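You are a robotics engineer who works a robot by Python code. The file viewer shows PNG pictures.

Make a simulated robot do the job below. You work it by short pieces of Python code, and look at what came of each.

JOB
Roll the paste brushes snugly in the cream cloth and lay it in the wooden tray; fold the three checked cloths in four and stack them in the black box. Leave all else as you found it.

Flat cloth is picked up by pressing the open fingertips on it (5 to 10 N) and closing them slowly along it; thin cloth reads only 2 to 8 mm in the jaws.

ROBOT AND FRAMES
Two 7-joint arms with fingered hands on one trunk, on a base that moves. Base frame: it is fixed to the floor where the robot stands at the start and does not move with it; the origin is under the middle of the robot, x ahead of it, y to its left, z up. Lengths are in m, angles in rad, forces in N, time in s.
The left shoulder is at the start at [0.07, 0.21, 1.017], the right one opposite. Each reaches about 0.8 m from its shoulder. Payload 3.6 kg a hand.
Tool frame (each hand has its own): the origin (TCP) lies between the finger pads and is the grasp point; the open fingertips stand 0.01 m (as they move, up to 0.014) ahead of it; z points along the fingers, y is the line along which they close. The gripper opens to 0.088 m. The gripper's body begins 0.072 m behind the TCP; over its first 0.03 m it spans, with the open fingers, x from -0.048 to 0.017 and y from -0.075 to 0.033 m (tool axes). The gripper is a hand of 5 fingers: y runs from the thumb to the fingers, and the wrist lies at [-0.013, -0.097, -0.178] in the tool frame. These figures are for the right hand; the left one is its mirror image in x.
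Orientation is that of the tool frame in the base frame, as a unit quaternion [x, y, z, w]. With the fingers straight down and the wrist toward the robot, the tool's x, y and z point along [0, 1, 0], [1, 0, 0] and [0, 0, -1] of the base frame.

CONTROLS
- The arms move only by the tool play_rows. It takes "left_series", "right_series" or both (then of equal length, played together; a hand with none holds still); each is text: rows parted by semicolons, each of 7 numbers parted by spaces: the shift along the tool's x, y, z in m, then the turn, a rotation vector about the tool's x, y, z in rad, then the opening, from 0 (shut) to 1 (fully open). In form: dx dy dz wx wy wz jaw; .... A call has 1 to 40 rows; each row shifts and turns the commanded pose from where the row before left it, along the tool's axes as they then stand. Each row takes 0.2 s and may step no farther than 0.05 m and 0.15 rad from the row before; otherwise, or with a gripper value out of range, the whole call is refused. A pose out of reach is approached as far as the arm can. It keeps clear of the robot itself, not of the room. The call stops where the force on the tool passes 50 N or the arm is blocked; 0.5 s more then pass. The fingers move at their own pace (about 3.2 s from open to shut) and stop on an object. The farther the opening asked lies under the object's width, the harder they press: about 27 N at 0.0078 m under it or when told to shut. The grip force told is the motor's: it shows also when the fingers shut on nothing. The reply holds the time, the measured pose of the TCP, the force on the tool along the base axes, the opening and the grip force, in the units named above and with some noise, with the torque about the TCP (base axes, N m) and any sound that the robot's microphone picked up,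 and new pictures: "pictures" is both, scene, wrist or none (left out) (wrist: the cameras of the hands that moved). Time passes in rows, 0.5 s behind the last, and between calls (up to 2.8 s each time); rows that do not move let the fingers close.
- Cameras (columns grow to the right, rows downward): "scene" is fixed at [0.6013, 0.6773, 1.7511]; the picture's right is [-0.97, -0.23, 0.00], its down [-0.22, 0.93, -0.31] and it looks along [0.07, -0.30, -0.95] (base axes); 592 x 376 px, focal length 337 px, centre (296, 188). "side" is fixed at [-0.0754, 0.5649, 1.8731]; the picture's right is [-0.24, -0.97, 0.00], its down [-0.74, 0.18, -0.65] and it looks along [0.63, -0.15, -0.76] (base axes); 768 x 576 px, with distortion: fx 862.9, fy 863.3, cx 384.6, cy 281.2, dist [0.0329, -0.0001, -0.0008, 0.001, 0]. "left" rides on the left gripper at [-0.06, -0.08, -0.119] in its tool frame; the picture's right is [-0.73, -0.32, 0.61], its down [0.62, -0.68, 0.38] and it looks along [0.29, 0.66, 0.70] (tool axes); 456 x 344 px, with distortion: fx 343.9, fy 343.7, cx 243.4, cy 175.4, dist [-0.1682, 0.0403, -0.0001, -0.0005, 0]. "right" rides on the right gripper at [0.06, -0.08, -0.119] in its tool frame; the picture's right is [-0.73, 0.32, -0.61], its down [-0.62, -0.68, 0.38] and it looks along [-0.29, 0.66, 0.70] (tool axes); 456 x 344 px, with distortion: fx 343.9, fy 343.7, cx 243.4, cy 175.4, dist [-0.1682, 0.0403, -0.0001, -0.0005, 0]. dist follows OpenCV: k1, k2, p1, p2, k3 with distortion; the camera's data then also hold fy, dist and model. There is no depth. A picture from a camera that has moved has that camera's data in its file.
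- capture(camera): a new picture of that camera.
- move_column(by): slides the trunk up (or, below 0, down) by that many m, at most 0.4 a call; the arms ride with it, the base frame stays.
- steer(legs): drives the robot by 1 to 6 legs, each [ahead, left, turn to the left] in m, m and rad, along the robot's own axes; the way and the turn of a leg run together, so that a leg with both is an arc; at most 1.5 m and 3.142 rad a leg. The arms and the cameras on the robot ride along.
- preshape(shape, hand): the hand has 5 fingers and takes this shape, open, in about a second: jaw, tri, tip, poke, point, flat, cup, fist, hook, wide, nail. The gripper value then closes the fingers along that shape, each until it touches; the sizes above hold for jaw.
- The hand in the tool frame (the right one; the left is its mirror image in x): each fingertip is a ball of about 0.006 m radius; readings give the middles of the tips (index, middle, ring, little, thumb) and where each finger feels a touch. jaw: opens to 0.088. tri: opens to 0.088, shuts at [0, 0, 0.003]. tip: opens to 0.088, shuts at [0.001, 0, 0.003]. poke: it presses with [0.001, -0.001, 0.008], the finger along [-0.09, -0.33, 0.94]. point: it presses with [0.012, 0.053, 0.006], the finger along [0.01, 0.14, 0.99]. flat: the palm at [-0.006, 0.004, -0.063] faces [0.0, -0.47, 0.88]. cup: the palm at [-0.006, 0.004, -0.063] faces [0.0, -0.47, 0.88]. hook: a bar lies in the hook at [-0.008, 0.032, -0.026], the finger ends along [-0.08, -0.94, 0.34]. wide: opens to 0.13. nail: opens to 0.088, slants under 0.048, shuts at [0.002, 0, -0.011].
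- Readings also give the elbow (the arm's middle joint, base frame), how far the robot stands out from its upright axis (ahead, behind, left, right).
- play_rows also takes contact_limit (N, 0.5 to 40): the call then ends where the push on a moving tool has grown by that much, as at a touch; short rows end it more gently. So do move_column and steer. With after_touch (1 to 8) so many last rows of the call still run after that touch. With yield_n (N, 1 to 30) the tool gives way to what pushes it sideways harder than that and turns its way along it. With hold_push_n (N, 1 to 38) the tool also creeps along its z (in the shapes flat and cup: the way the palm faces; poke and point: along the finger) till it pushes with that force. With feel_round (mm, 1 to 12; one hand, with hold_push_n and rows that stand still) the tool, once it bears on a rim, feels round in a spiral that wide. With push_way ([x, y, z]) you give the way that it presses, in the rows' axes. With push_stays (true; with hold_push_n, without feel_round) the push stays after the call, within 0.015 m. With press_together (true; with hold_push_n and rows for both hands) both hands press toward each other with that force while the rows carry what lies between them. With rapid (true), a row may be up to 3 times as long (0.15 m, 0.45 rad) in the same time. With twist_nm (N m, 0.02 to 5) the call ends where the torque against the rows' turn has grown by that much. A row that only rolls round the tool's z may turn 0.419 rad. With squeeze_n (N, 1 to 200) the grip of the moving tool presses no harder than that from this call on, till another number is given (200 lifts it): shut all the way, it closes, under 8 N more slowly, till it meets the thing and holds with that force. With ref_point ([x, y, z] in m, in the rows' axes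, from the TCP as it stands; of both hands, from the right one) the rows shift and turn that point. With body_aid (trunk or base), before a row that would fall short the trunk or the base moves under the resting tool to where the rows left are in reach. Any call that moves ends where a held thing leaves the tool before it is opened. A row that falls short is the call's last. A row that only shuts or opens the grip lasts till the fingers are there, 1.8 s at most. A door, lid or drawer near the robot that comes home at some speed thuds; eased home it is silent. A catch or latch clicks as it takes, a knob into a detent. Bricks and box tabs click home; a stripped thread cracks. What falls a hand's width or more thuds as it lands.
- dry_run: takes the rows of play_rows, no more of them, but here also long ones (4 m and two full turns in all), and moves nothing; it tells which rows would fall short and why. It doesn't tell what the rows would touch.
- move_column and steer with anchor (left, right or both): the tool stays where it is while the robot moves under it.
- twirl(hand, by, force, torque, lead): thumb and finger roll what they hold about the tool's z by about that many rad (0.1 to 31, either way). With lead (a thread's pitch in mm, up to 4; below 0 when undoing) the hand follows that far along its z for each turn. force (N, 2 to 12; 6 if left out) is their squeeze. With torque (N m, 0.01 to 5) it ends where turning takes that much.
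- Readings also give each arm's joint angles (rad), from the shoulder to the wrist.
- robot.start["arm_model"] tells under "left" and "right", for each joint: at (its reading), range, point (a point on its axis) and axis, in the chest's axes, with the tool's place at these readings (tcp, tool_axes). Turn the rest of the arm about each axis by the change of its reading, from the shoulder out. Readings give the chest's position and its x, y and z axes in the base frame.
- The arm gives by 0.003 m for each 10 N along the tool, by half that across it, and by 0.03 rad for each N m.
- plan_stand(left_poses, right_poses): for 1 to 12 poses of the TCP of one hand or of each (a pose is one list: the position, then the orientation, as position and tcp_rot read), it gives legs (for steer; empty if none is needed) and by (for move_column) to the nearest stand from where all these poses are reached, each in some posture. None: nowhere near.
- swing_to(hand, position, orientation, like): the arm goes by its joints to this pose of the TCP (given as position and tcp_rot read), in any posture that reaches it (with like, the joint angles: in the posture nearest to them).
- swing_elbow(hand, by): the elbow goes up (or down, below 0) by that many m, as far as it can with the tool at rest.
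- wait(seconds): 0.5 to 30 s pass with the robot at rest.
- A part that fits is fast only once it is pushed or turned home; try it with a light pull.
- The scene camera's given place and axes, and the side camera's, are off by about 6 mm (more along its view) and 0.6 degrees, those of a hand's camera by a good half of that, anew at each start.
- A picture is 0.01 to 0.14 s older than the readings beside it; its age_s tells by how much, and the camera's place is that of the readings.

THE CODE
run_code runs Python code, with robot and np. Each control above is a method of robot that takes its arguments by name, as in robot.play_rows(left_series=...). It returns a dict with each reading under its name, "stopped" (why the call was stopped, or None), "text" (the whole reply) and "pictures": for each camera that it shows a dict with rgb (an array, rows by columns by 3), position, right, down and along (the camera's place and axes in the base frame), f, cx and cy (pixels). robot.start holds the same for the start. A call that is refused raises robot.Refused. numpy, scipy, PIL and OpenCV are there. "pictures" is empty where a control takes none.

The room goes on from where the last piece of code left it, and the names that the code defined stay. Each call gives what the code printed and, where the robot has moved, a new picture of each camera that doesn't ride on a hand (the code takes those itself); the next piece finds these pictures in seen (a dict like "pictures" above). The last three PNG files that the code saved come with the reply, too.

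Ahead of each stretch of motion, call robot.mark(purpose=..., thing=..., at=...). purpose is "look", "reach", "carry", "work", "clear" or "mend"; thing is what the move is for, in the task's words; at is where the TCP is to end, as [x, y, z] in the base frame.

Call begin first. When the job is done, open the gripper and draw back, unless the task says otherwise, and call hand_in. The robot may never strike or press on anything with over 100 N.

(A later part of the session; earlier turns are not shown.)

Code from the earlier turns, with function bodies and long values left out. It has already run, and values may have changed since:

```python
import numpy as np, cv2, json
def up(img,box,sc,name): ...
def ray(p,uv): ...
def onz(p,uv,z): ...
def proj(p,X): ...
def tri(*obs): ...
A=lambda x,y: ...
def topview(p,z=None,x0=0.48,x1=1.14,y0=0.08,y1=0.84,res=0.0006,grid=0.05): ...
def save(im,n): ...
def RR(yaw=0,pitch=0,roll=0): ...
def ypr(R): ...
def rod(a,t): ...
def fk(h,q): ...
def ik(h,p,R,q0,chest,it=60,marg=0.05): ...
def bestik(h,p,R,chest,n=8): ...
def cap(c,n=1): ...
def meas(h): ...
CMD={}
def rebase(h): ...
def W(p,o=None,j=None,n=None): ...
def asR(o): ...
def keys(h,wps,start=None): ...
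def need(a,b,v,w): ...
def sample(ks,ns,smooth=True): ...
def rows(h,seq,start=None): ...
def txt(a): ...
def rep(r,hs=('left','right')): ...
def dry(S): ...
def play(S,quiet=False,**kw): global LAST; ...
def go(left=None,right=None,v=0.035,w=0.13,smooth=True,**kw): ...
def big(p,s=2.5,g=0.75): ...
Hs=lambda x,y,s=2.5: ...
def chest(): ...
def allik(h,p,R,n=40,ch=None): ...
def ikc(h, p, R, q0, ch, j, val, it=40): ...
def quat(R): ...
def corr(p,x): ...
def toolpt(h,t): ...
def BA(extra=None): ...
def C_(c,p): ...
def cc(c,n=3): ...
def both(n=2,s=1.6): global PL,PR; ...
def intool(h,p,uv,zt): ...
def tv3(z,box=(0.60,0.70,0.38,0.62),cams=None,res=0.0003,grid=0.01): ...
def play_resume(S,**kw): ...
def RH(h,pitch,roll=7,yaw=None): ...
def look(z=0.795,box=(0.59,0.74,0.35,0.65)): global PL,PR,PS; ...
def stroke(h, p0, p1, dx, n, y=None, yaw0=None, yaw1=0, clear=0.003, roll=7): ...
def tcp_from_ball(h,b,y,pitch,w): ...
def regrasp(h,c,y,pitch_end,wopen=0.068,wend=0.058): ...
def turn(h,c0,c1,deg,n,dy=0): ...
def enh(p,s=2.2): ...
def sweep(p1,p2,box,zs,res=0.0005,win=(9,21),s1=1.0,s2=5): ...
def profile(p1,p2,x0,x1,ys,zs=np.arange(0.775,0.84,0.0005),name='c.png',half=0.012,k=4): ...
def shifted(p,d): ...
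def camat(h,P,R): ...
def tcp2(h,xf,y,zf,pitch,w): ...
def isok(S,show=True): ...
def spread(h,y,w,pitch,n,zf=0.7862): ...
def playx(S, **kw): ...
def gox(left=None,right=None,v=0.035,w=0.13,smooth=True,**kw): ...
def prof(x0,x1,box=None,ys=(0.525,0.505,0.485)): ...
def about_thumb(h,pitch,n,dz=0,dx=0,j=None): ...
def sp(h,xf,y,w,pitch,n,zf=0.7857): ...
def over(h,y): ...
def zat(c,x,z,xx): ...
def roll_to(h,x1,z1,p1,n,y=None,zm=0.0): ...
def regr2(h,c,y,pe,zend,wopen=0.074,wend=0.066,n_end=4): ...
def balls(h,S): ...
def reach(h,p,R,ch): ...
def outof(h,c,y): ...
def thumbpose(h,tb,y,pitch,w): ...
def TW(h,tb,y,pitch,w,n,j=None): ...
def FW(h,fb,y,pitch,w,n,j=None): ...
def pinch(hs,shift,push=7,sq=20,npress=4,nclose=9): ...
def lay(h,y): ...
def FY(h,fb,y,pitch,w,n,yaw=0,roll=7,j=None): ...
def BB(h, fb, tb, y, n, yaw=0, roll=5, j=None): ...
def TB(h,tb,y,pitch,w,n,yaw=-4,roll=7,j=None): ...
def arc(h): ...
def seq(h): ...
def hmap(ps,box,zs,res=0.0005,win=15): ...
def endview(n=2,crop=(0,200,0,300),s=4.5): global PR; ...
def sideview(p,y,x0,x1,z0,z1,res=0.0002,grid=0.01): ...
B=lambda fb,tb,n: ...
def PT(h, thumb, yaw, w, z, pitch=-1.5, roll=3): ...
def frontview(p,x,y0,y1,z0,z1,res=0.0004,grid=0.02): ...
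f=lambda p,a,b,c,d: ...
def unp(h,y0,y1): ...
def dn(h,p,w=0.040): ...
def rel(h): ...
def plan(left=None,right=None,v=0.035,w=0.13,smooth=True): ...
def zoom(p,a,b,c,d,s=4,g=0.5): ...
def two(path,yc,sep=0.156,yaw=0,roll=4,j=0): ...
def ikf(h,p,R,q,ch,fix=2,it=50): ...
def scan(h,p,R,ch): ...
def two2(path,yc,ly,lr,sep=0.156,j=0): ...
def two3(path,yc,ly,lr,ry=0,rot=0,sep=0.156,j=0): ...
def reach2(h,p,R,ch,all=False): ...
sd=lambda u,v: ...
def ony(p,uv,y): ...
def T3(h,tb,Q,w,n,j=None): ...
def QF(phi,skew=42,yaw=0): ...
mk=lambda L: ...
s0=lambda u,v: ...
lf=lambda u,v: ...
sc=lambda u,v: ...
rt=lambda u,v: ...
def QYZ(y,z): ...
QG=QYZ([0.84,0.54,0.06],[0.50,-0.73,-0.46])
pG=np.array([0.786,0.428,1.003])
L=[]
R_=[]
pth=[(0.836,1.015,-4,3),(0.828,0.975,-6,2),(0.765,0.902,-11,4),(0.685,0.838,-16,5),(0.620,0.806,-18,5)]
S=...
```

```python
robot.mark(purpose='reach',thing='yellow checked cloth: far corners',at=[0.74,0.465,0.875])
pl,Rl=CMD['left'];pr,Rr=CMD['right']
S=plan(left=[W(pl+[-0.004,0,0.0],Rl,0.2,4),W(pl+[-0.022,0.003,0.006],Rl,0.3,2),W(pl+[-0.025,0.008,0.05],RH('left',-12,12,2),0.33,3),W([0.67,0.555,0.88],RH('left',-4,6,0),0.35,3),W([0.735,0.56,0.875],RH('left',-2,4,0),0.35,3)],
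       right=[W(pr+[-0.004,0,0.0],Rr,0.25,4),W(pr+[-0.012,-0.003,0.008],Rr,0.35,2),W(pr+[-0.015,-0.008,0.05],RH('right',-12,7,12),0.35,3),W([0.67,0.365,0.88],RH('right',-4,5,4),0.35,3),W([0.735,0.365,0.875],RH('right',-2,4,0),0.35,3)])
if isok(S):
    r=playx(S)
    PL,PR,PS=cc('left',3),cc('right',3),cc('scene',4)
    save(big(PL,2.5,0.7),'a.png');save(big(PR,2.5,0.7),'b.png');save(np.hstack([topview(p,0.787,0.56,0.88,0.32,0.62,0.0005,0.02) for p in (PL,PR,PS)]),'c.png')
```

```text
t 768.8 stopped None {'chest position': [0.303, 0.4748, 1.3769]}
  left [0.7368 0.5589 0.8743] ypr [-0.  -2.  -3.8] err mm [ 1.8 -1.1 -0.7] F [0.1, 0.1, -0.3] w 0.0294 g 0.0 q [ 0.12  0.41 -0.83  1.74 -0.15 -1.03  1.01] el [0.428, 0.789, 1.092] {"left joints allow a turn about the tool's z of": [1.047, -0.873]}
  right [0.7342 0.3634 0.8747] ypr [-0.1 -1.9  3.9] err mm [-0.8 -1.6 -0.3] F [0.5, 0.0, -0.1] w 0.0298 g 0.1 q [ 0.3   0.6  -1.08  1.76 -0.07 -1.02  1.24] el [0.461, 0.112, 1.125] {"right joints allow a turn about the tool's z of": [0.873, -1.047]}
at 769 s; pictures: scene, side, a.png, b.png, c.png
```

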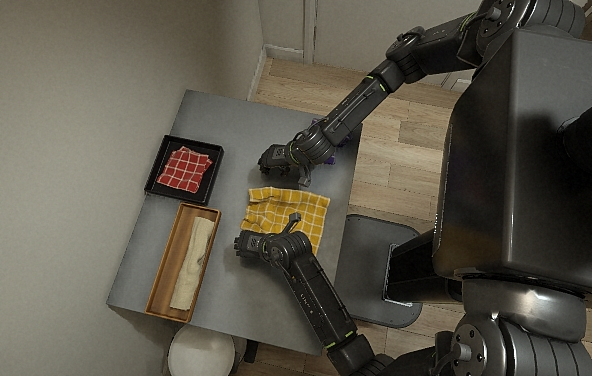

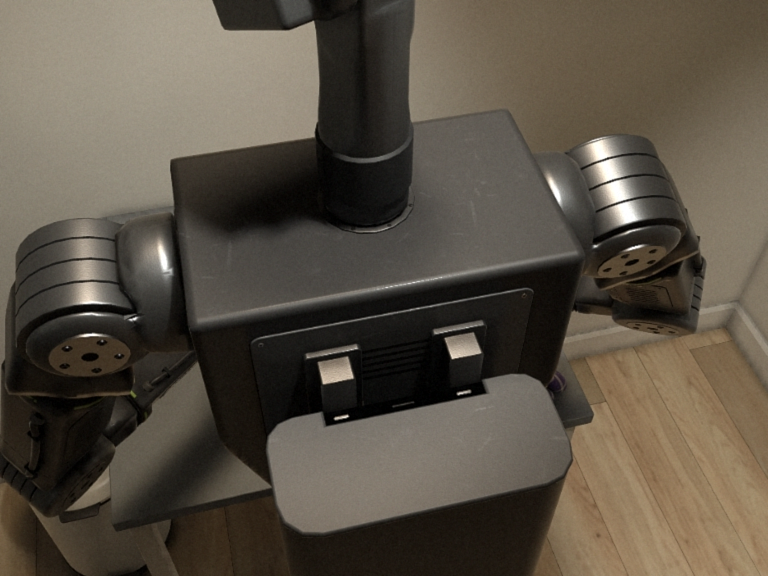

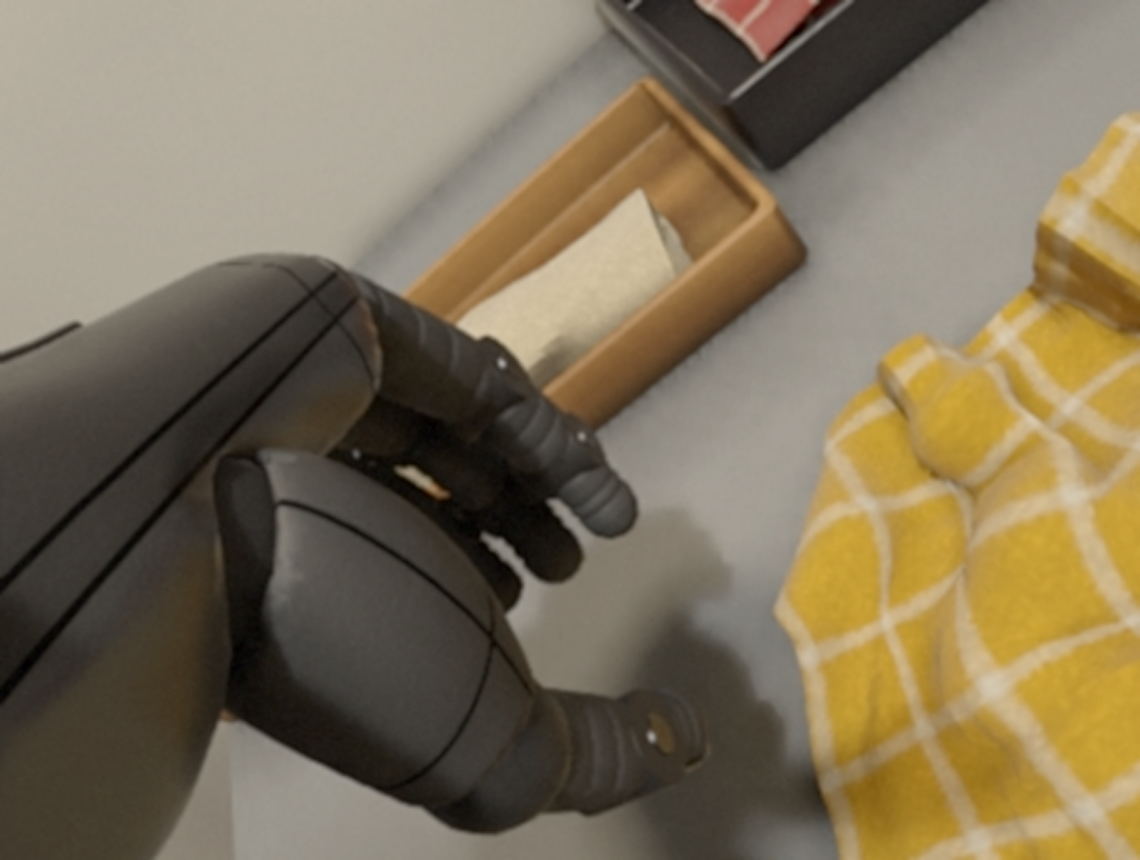

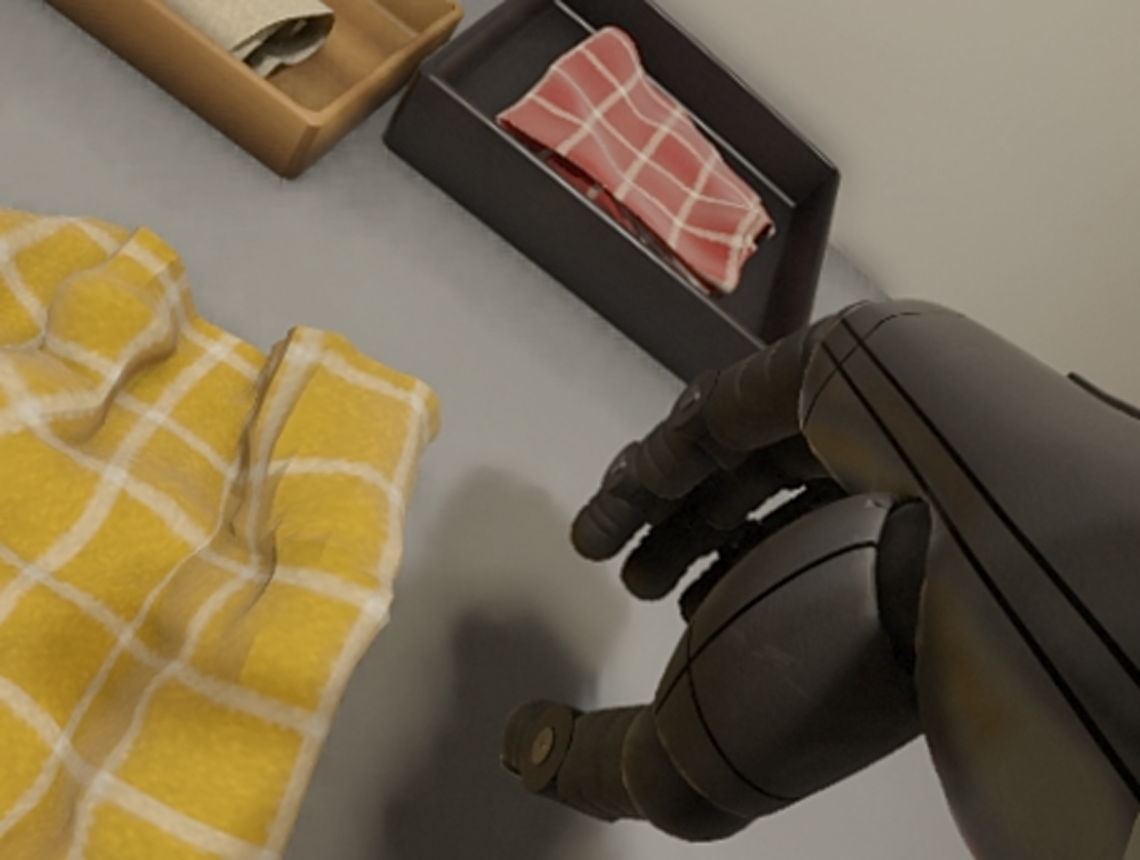

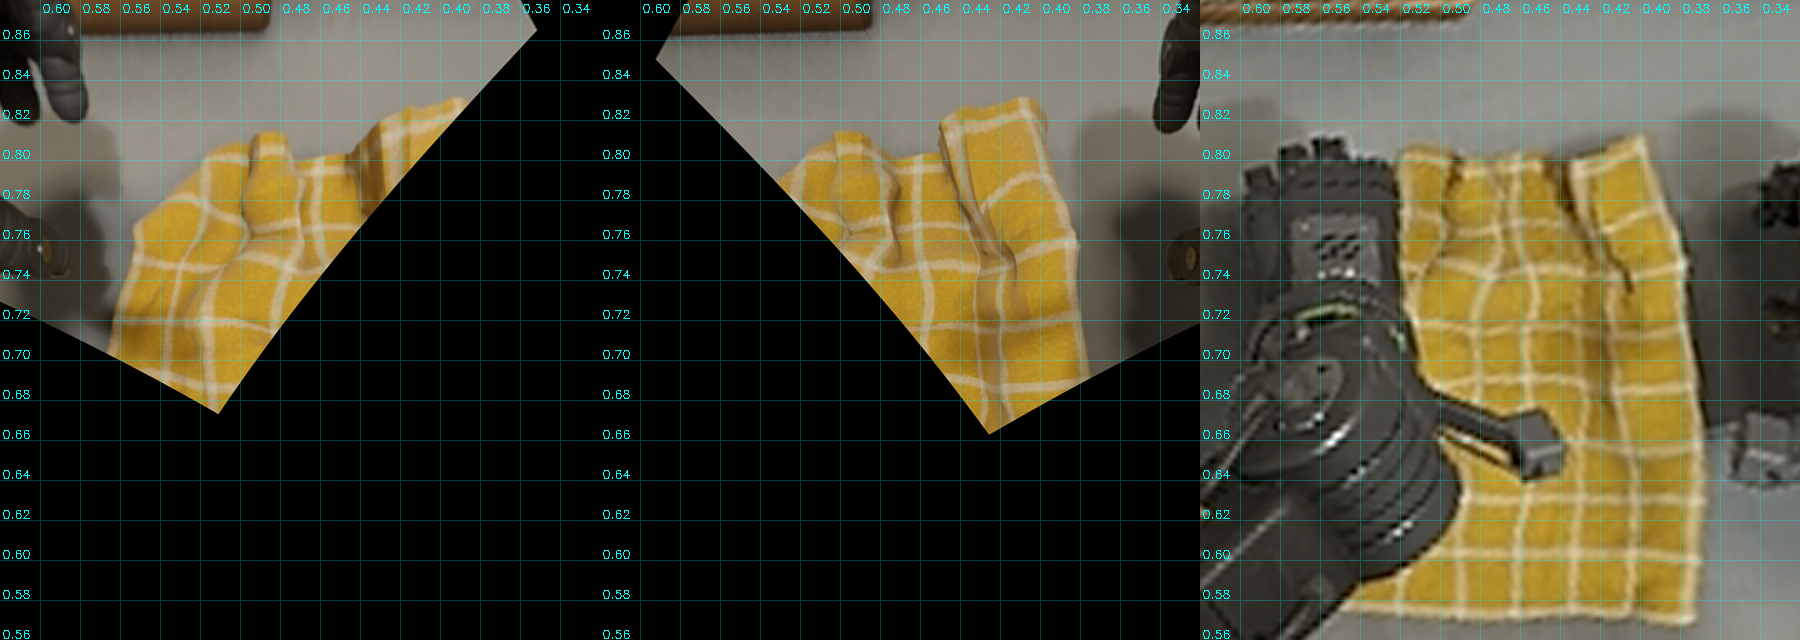

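```python
PS=cc('scene',8)
save(zoom(PS,175,270,230,340,9,0.7),'a.png')
print([onz(PS,uv,0.785).round(3) for uv in [(330,197),(316,253)]])
save(zoom(PL,160,344,280,456,5,0.6),'b.png')
```

```text
[array([0.569, 0.369, 0.785]), array([0.575, 0.541, 0.785])]
at 769 s; pictures: a.png, b.png
```

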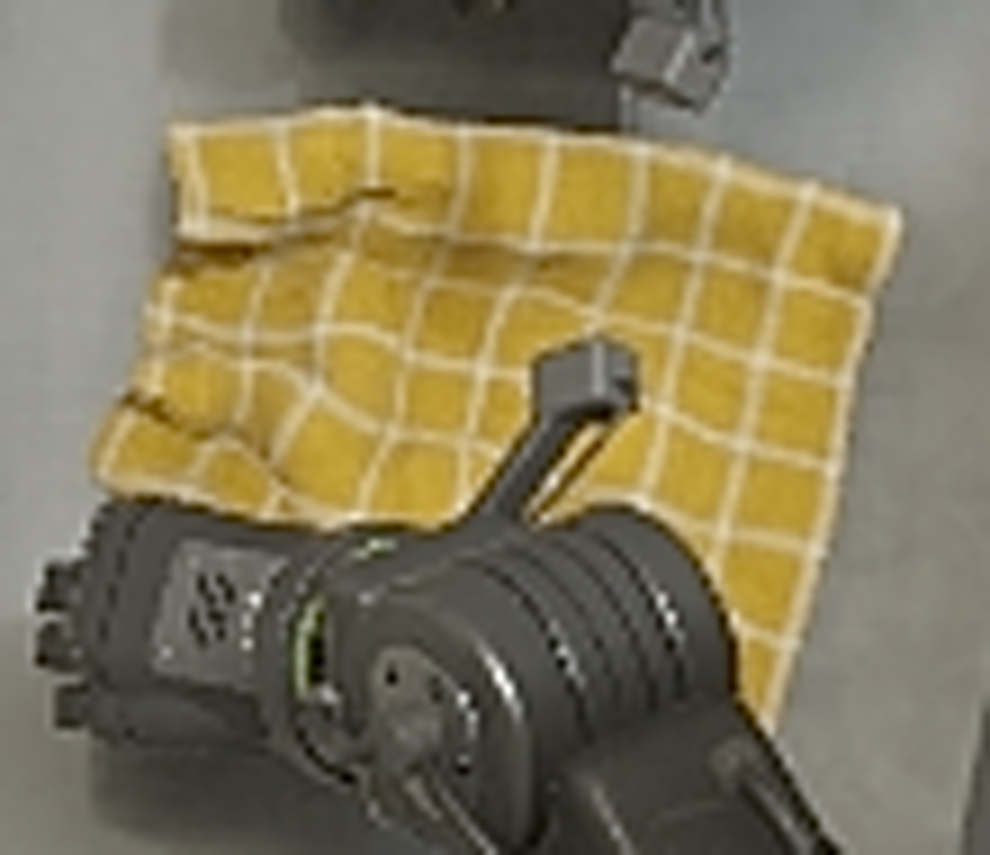

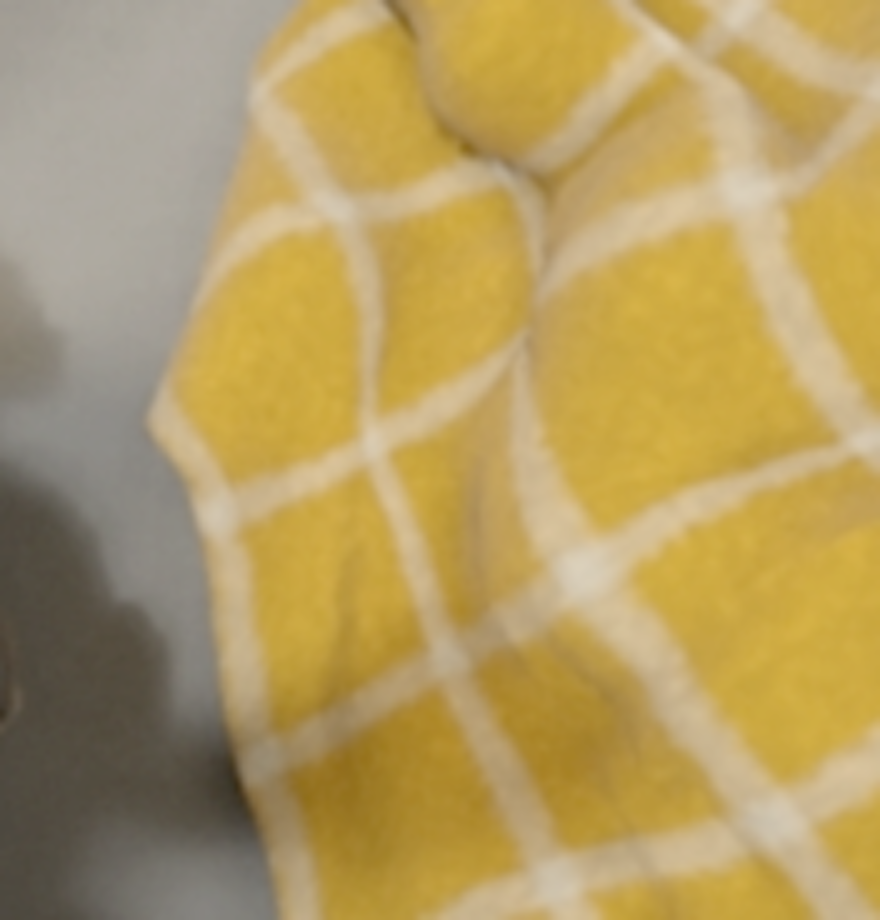

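```python
robot.mark(purpose='reach',thing='yellow checked cloth: midline',at=[0.688,0.472,0.79])
S=plan(left=[W([0.692,0.546,0.825],RH('left',-1.5,6,0),0.4545,4),W([0.688,0.543,0.7945],RH('left',-1.5,6,0),0.4545,4)],
       right=[W([0.692,0.398,0.825],RH('right',-1.5,6,0),0.4545,4),W([0.688,0.402,0.7945],RH('right',-1.5,6,0),0.4545,4)])
if isok(S):
    r=playx(S)
    PL,PR=cc('left',1),cc('right',1);save(np.hstack([big(PL,1.7),big(PR,1.7)]),'a.png')
```

```text
t 770.9 stopped None {'chest position': [0.3028, 0.475, 1.3775]}
  left [0.69   0.5421 0.7939] ypr [ 0.1 -1.5 -6. ] err mm [ 2.  -0.9 -0.6] F [-0.2, -0.6, 0.2] w 0.0389 g 0.1 q [ 0.02  0.33 -0.86  1.5  -0.35 -0.8   1.17] el [0.397, 0.765, 1.081] {"left joints allow a turn about the tool's z of": [5.934, -1.047]}
  right [0.6875 0.4004 0.7945] ypr [-0.1 -1.4  5.8] err mm [-0.5 -1.6  0. ] F [0.9, 0.2, 0.3] w 0.0395 g 0.1 q [ 0.18  0.45 -1.13  1.52 -0.31 -0.86  1.4 ] el [0.434, 0.155, 1.097] {"right joints allow a turn about the tool's z of": [1.047, -5.934]}
at 771 s; pictures: scene, side, a.png
```

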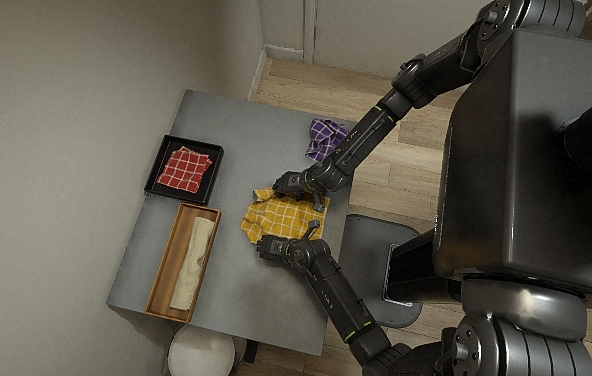

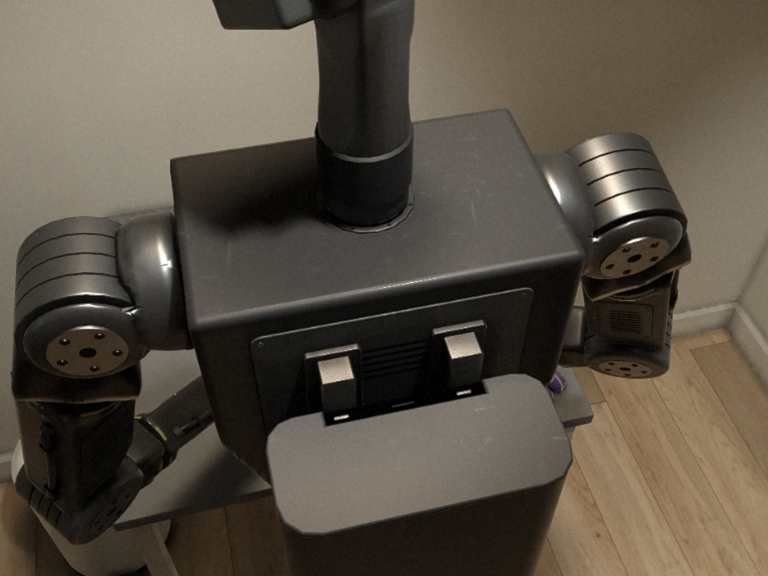

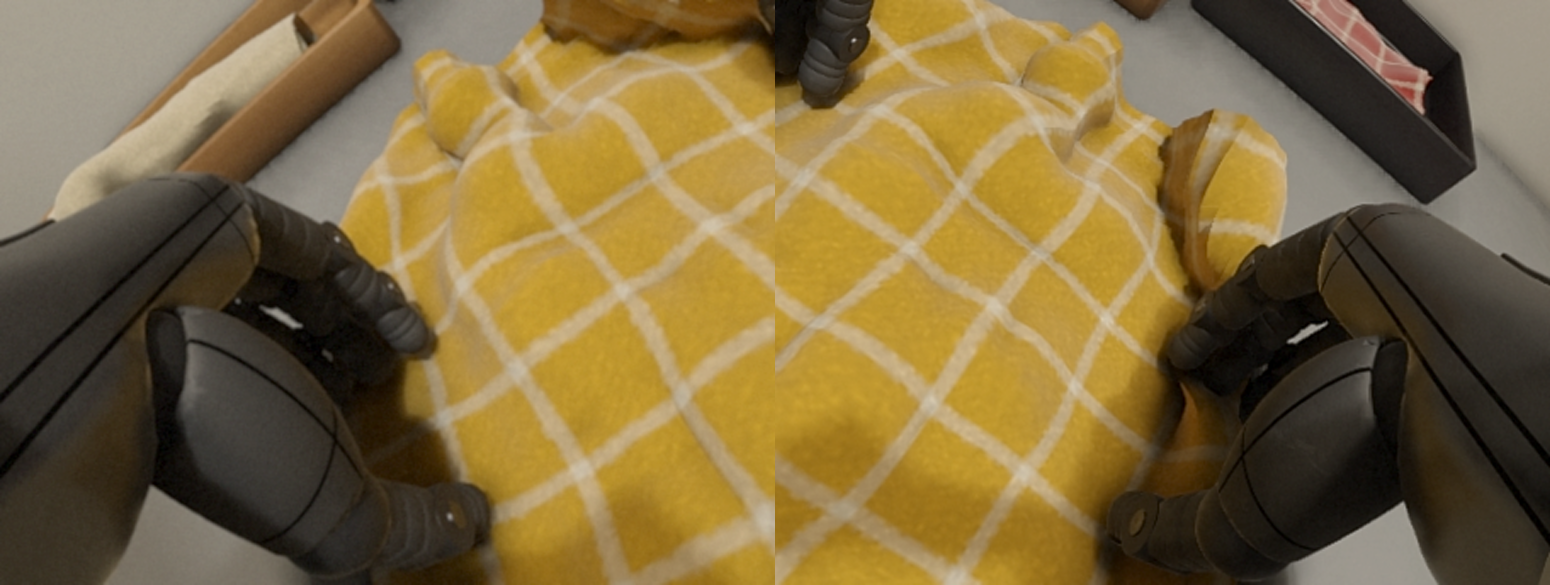

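```python
r=pinch(['left','right'],{'left':0,'right':0},push=7,sq=14,npress=4,nclose=9)
PL,PR=cc('left',1),cc('right',1);save(np.hstack([big(PL,1.7),big(PR,1.7)]),'a.png')
if r['left_width']>0.003 and r['right_width']>0.003:
    robot.mark(purpose='work',thing='yellow checked cloth: first fold',at=[0.72,0.47,0.93])
    S=plan(left=[W([0.688,0.543,0.808],RH('left',-1,6,0),0,2),W([0.690,0.545,0.87],RH('left',0,6,0),0,4),W([0.72,0.535,0.93],RH('left',0,6,0),0,4)],
           right=[W([0.688,0.401,0.808],RH('right',-1,6,0),0,2),W([0.690,0.398,0.87],RH('right',0,6,0),0,4),W([0.72,0.384,0.93],RH('right',0,6,0),0,4)])
    if isok(S):
        r=play(S)
        PL,PR,PS=cc('left',1),cc('right',1),cc('scene',3)
        save(np.hstack([big(PL,1.7),big(PR,1.7)]),'b.png');save(zoom(PS,140,270,210,340,7,0.75),'c.png')
```

```text
t 776.1 stopped None {'chest position': [0.3015, 0.475, 1.3776]}
  left [0.6908 0.5412 0.7892] ypr [ 0.1 -1.8 -5.8] err mm [0. 0. 0.] F [1.4, -0.1, 8.2] w 0.0082 g 14.0 q [ 0.02  0.32 -0.86  1.48 -0.36 -0.78  1.17] el [0.398, 0.761, 1.08] {'left_mean force': [1.07, -0.09, 5.93], "left joints allow a turn about the tool's z of": [5.934, -1.047]}
  right [0.6884 0.4018 0.7901] ypr [-0.1 -1.8  5.8] err mm [0. 0. 0.] F [2.6, 0.7, 6.2] w 0.0097 g 13.7 q [ 0.18  0.43 -1.12  1.49 -0.32 -0.84  1.41] el [0.434, 0.159, 1.095] {'right_mean force': [2.06, -0.08, 5.98], "right joints allow a turn about the tool's z of": [1.222, -5.934]}
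t 778.8 stopped None {'chest position': [0.303, 0.4748, 1.3769]}
  left [0.7195 0.5353 0.9263] ypr [ 0.2 -0.1 -6.2] err mm [-0.5  0.3 -3.7] F [-0.2, -0.6, -0.6] w 0.0063 g 14.1 q [ 0.12  0.4  -0.81  1.93 -0.09 -1.22  0.97] el [0.426, 0.786, 1.091] {"left joints allow a turn about the tool's z of": [4.189, -0.524]}
  right [0.7192 0.3831 0.9263] ypr [-0.1  0.3  5.9] err mm [-0.8 -0.9 -3.7] F [0.8, 0.3, -0.7] w 0.0042 g 14.1 q [ 0.3   0.61 -1.04  1.96  0.02 -1.19  1.2 ] el [0.462, 0.108, 1.128] {"right joints allow a turn about the tool's z of": [0.349, -1.047]}
at 780 s; pictures: scene, side, a.png, b.png, c.png
```

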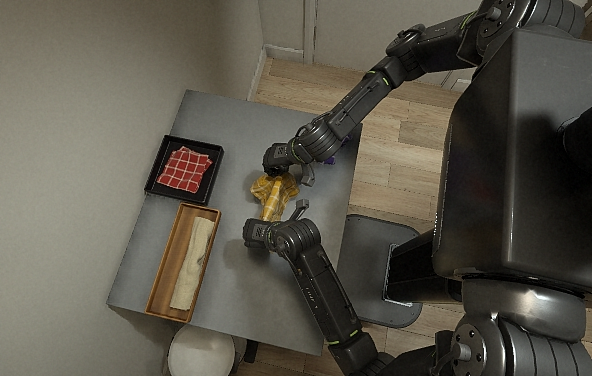

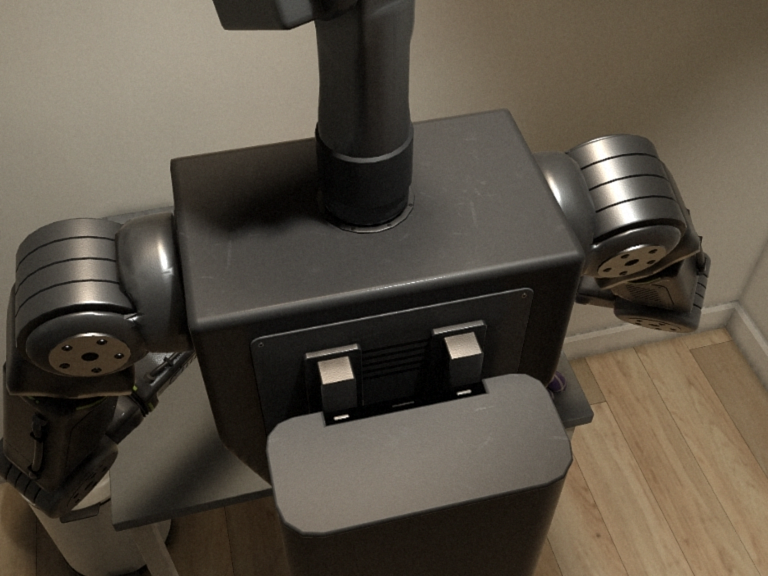

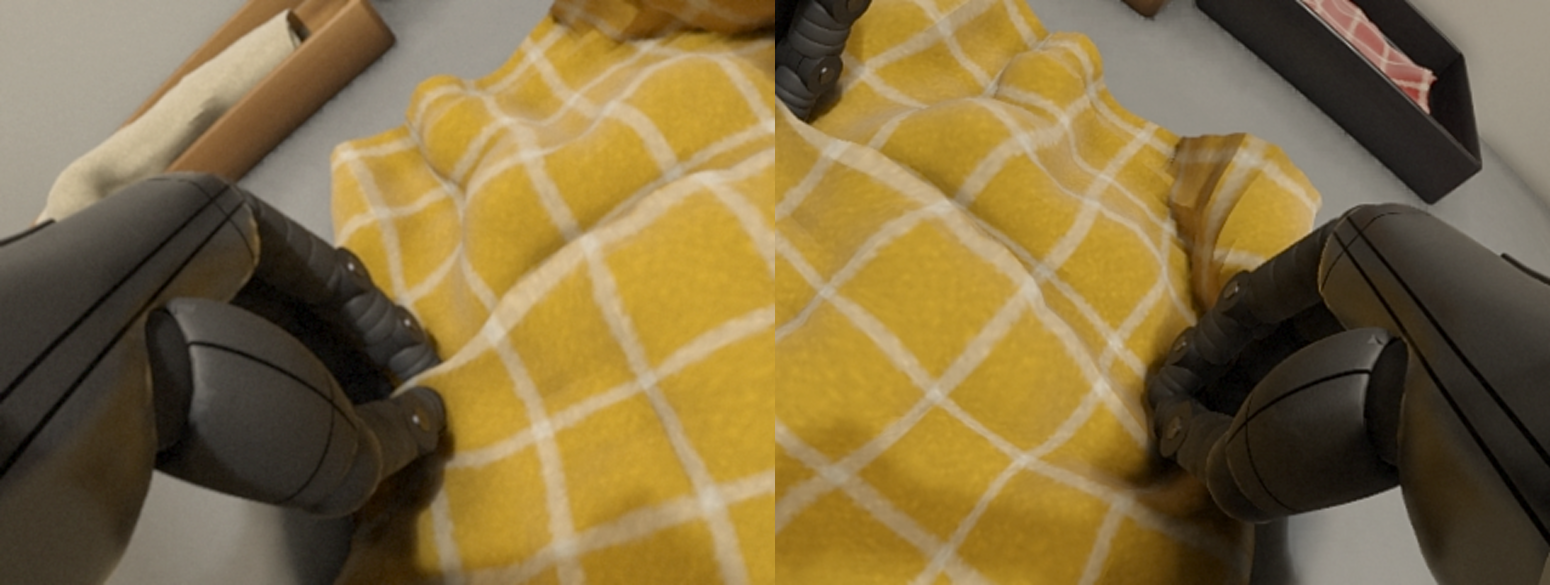

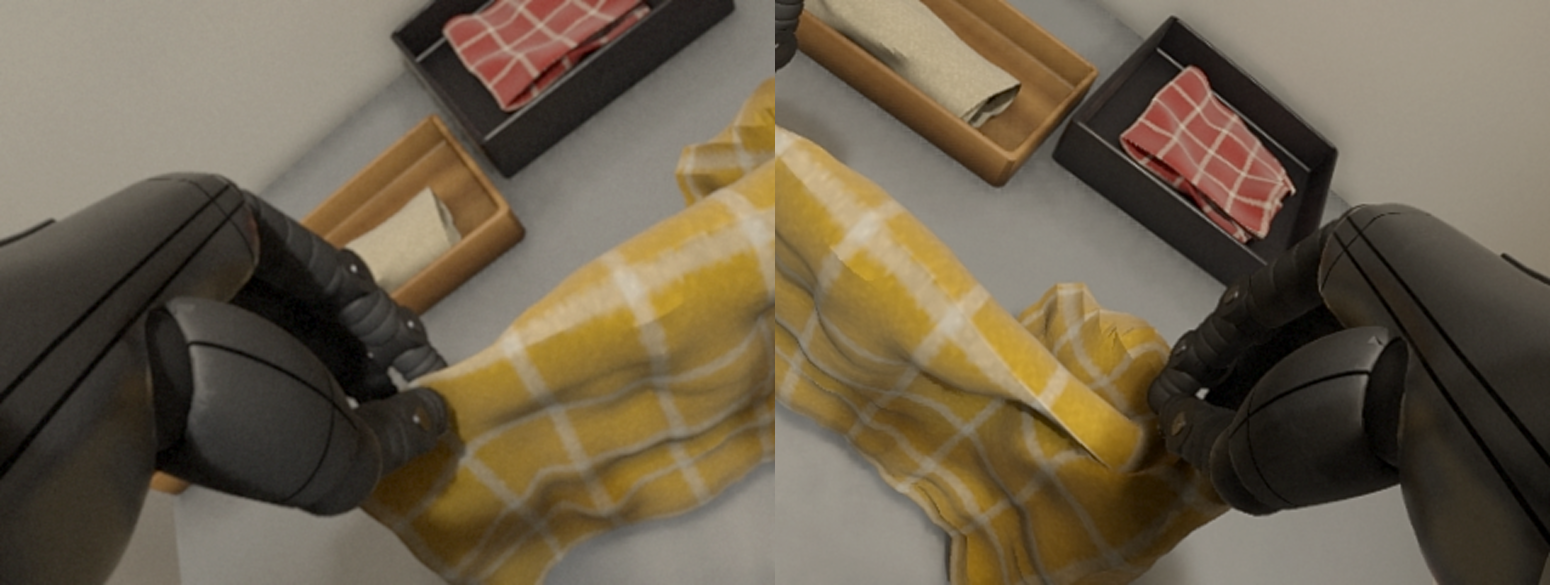

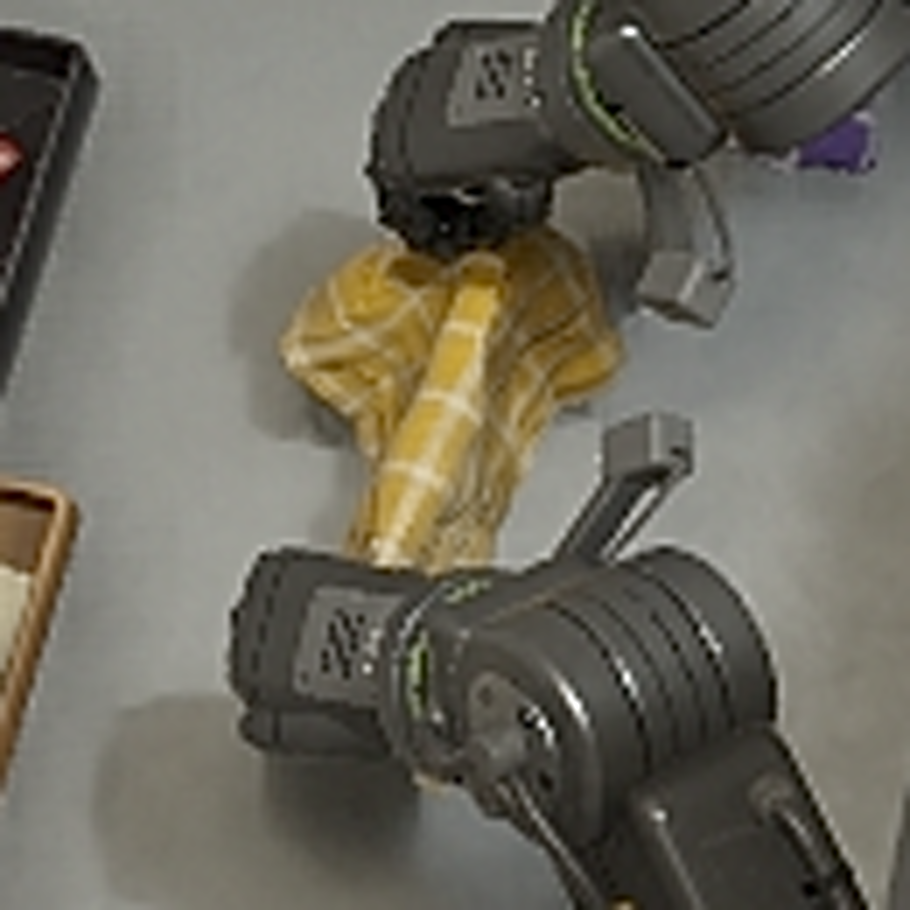

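```python
rebase('left');rebase('right')
pl,Rl=CMD['left'];pr,Rr=CMD['right']
S=plan(left=[W(pl+[0,0.007,0],Rl,0,4)],right=[W(pr+[0,-0.007,0],Rr,0,4)],smooth=False)
r=play(S,contact_limit=3)
PL,PR,PS=cc('left',2),cc('right',2),cc('scene',3)
save(np.hstack([big(PL,1.7),big(PR,1.7)]),'b.png');save(zoom(PS,140,270,210,340,7,0.75),'c.png')
```

```text
t 781.7 stopped None {'chest position': [0.3031, 0.4749, 1.3769]}
  left [0.7197 0.5414 0.9261] ypr [ 0.2 -0.2 -6.3] err mm [ 0.2 -0.9 -0.2] F [0.0, -2.6, -0.4] w 0.0061 g 13.7 q [ 0.11  0.42 -0.8   1.94 -0.08 -1.21  0.97] el [0.425, 0.791, 1.092] {"left joints allow a turn about the tool's z of": [4.189, -0.524]}
  right [0.7198 0.3767 0.9264] ypr [-0.2  0.1  5.9] err mm [0.6 0.6 0.1] F [0.5, 2.6, -0.4] w 0.0036 g 14.4 q [ 0.3   0.63 -1.03  1.96  0.03 -1.18  1.19] el [0.461, 0.103, 1.131] {"right joints allow a turn about the tool's z of": [0.349, -1.047]}
at 783 s; pictures: scene, side, b.png, c.png
```

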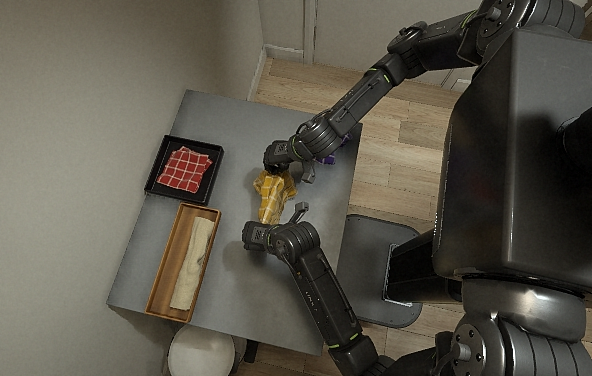

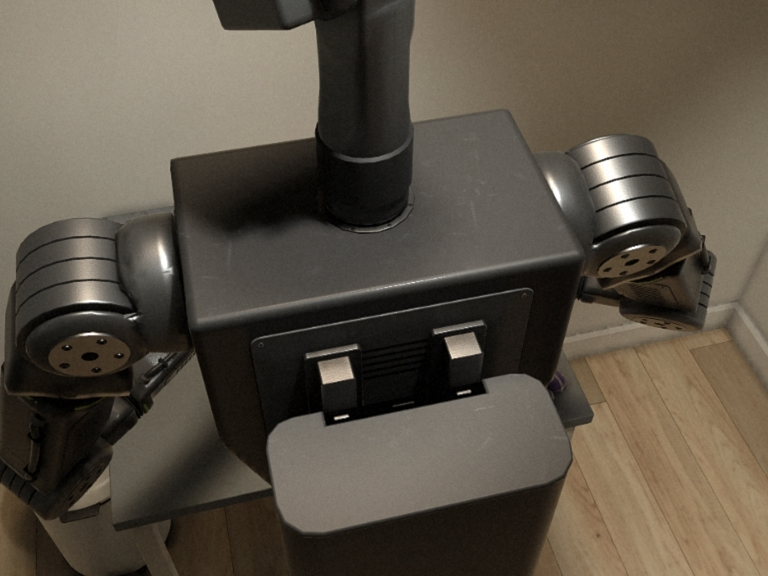

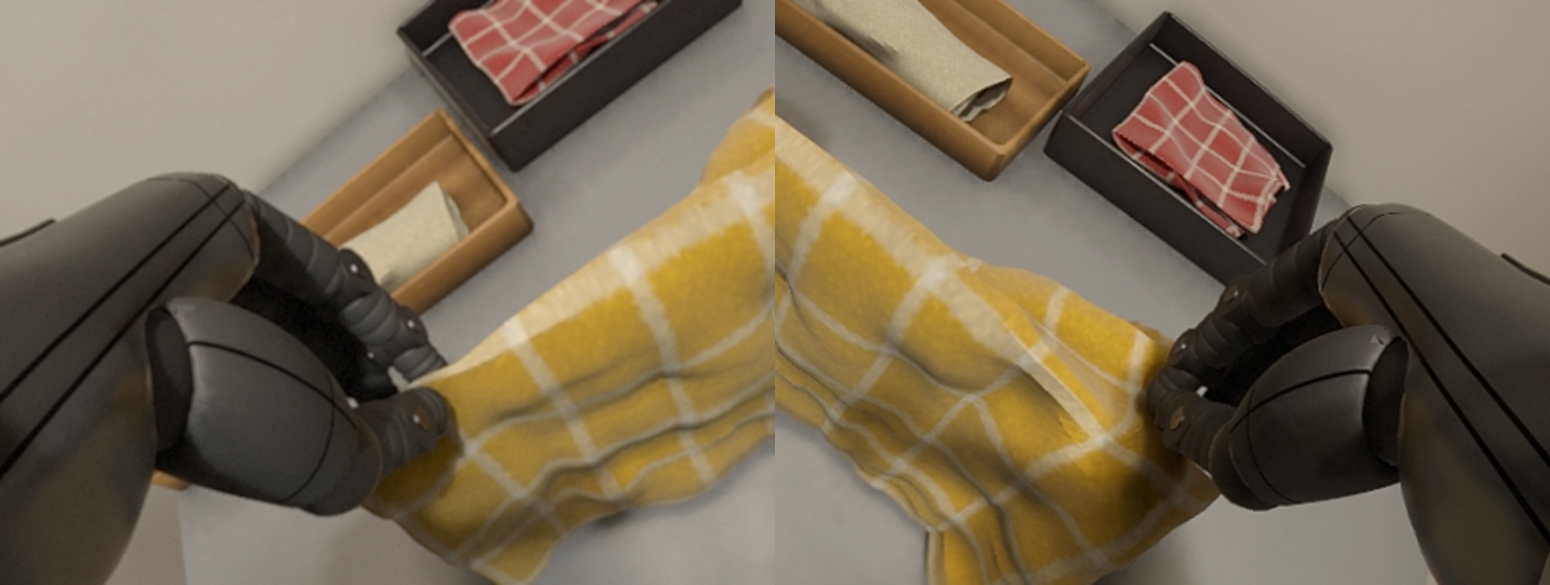

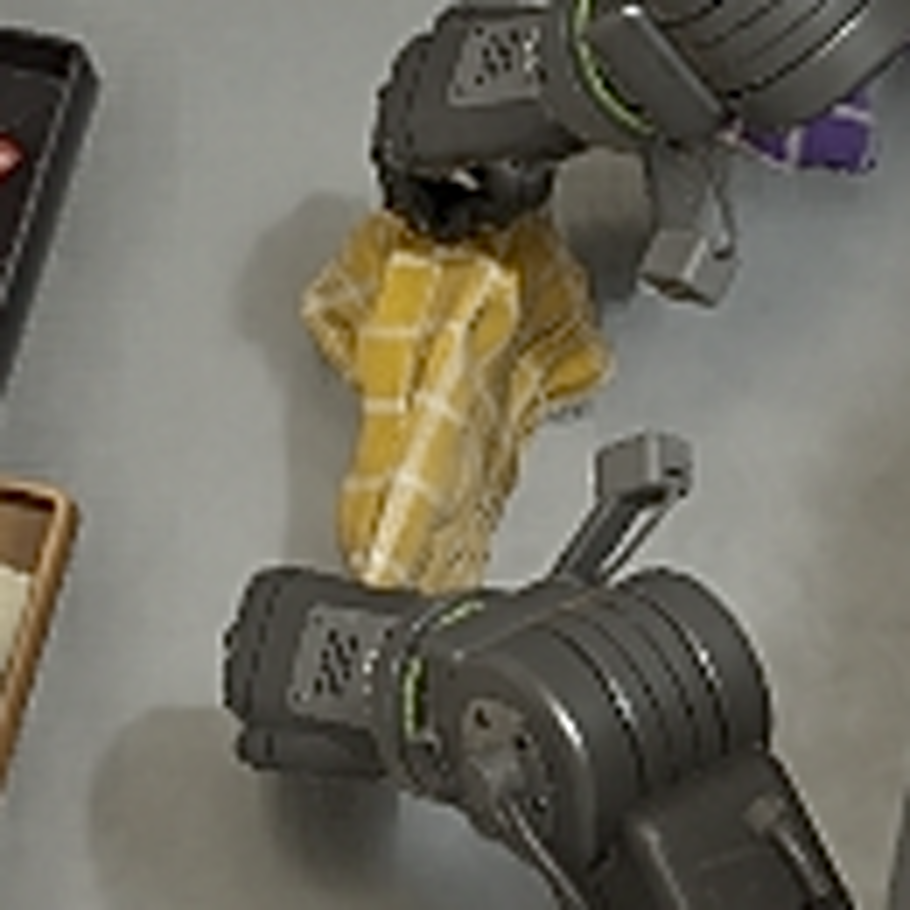

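```python
robot.mark(purpose='mend',thing='yellow checked cloth: re-take the crease with the right hand',at=[0.665,0.379,0.80])
pth=[(0.785,0.925,0,3),(0.795,0.906,0,2),(0.780,0.888,-7,2),(0.750,0.870,-13,2),(0.702,0.830,-22,4),(0.665,0.803,-26,4)]
S=plan(left=[W([x,0.541,z],RH('left',p,6,0),0,n) for x,z,p,n in pth],right=[W([x,0.379,z],RH('right',p,6,0),0,n) for x,z,p,n in pth])
if isok(S):
    r=play(S)
    PL,PR,PS=cc('left',1),cc('right',1),cc('scene',3)
    save(np.hstack([big(PL,1.7),big(PR,1.7)]),'b.png');save(zoom(PS,160,270,220,340,8,0.75),'c.png')
```

```text
t 787.2 stopped None {'chest position': [0.3017, 0.4748, 1.3768]}
  left [0.6645 0.5408 0.803 ] ypr [ -0.1 -25.7  -6.1] err mm [-0.5 -0.2 -0. ] F [3.0, -1.0, -1.0] w 0.0046 g 13.9 q [-0.23  0.26 -0.75  1.44 -1.39 -0.6   1.84] el [0.324, 0.744, 1.078] {"left joints allow a turn about the tool's z of": [2.443, -1.047]}
  right [0.6654 0.3795 0.8037] ypr [  0.3 -26.1   6. ] err mm [0.4 0.5 0.7] F [0.9, -0.7, 1.8] w 0.0036 g 14.2 q [-0.09  0.44 -1.    1.46 -1.25 -0.76  1.96] el [0.36, 0.156, 1.089] {"right joints allow a turn about the tool's z of": [1.745, -4.712]}
at 787 s; pictures: scene, side, b.png, c.png
```

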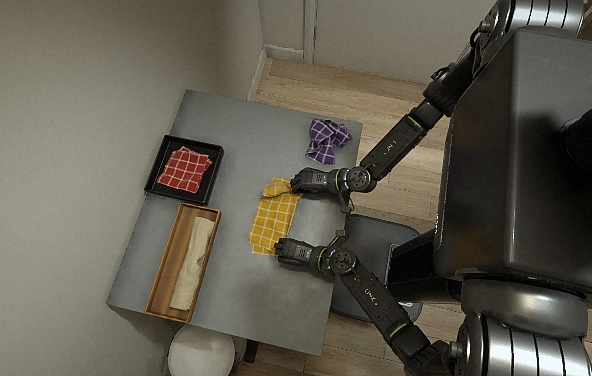

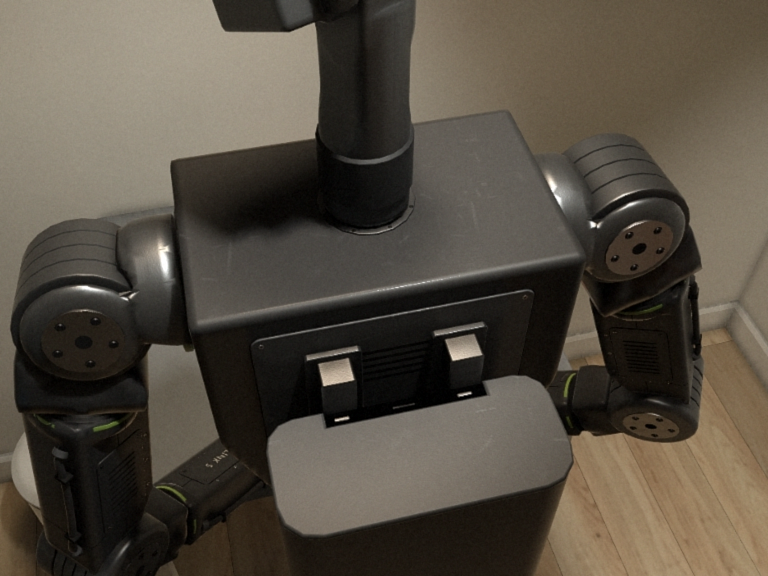

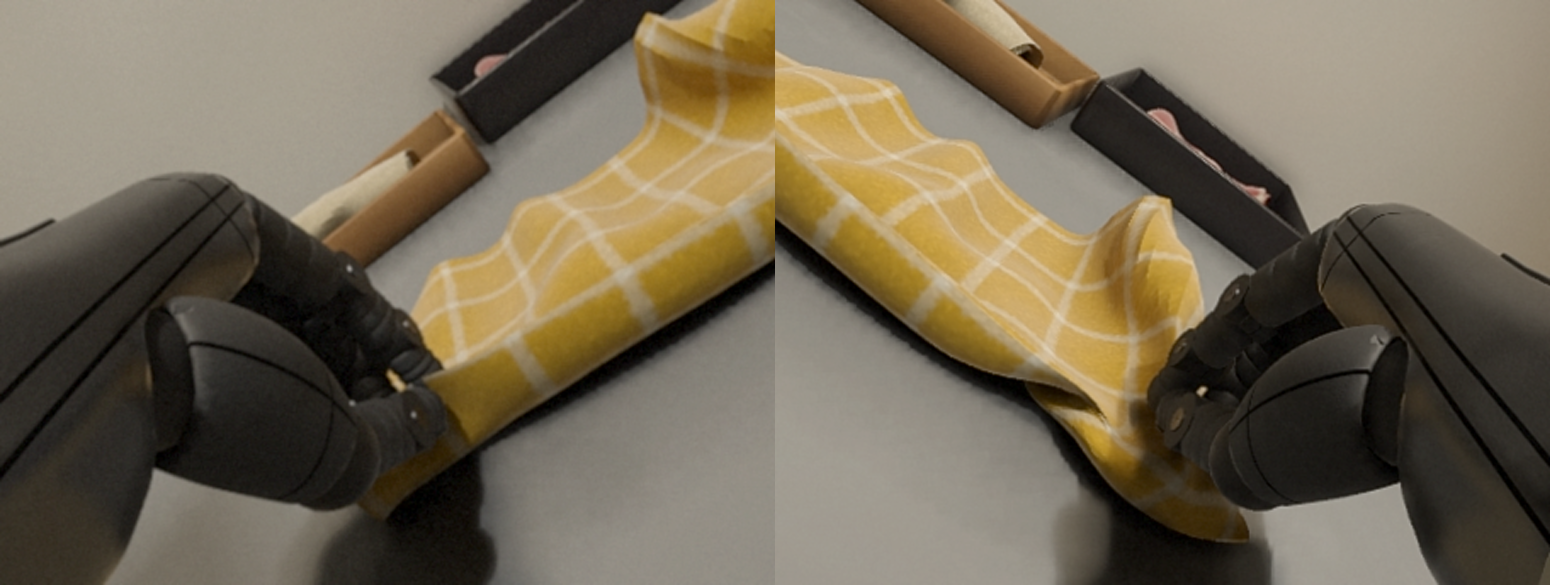

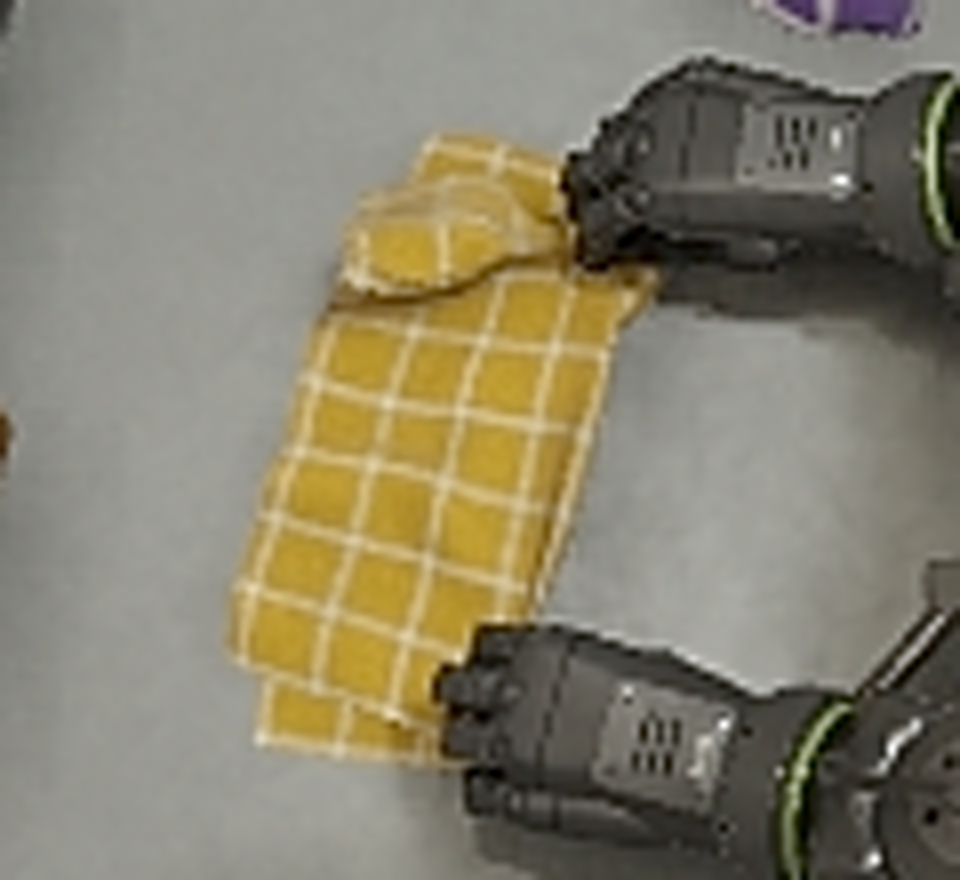

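```python
pr,Rr=CMD['right']
S=plan(right=[W(pr+[-0.002,0,0.003],Rr,0.25,5),W(pr+[-0.008,-0.008,0.035],RH('right',-18,6,0),0.35,3),W([0.675,0.345,0.865],RH('right',-5,6,0),0.4,3)])
if isok(S):
    r=playx(S)
    PL,PR,PS=cc('left',2),cc('right',3),cc('scene',5)
    save(big(PR,2.5,0.7),'a.png');save(zoom(PS,160,270,220,340,8,0.75),'b.png');save(np.hstack([topview(p,0.79,0.60,0.86,0.30,0.62,0.0005,0.02) for p in (PR,PS)]),'c.png')
```

```text
t 790.5 stopped None {'chest position': [0.3019, 0.4745, 1.3775]}
  right [0.6756 0.3453 0.8651] ypr [ 0.1 -4.9  6.2] err mm [0.6 0.3 0.1] F [0.9, 0.0, 0.1] w 0.0347 g 0.1 q [ 0.06  0.68 -0.99  1.88 -0.27 -0.92  1.32] el [0.399, 0.09, 1.125] {"right joints allow a turn about the tool's z of": [1.047, -5.76]}
at 791 s; pictures: scene, side, a.png, b.png, c.png
```

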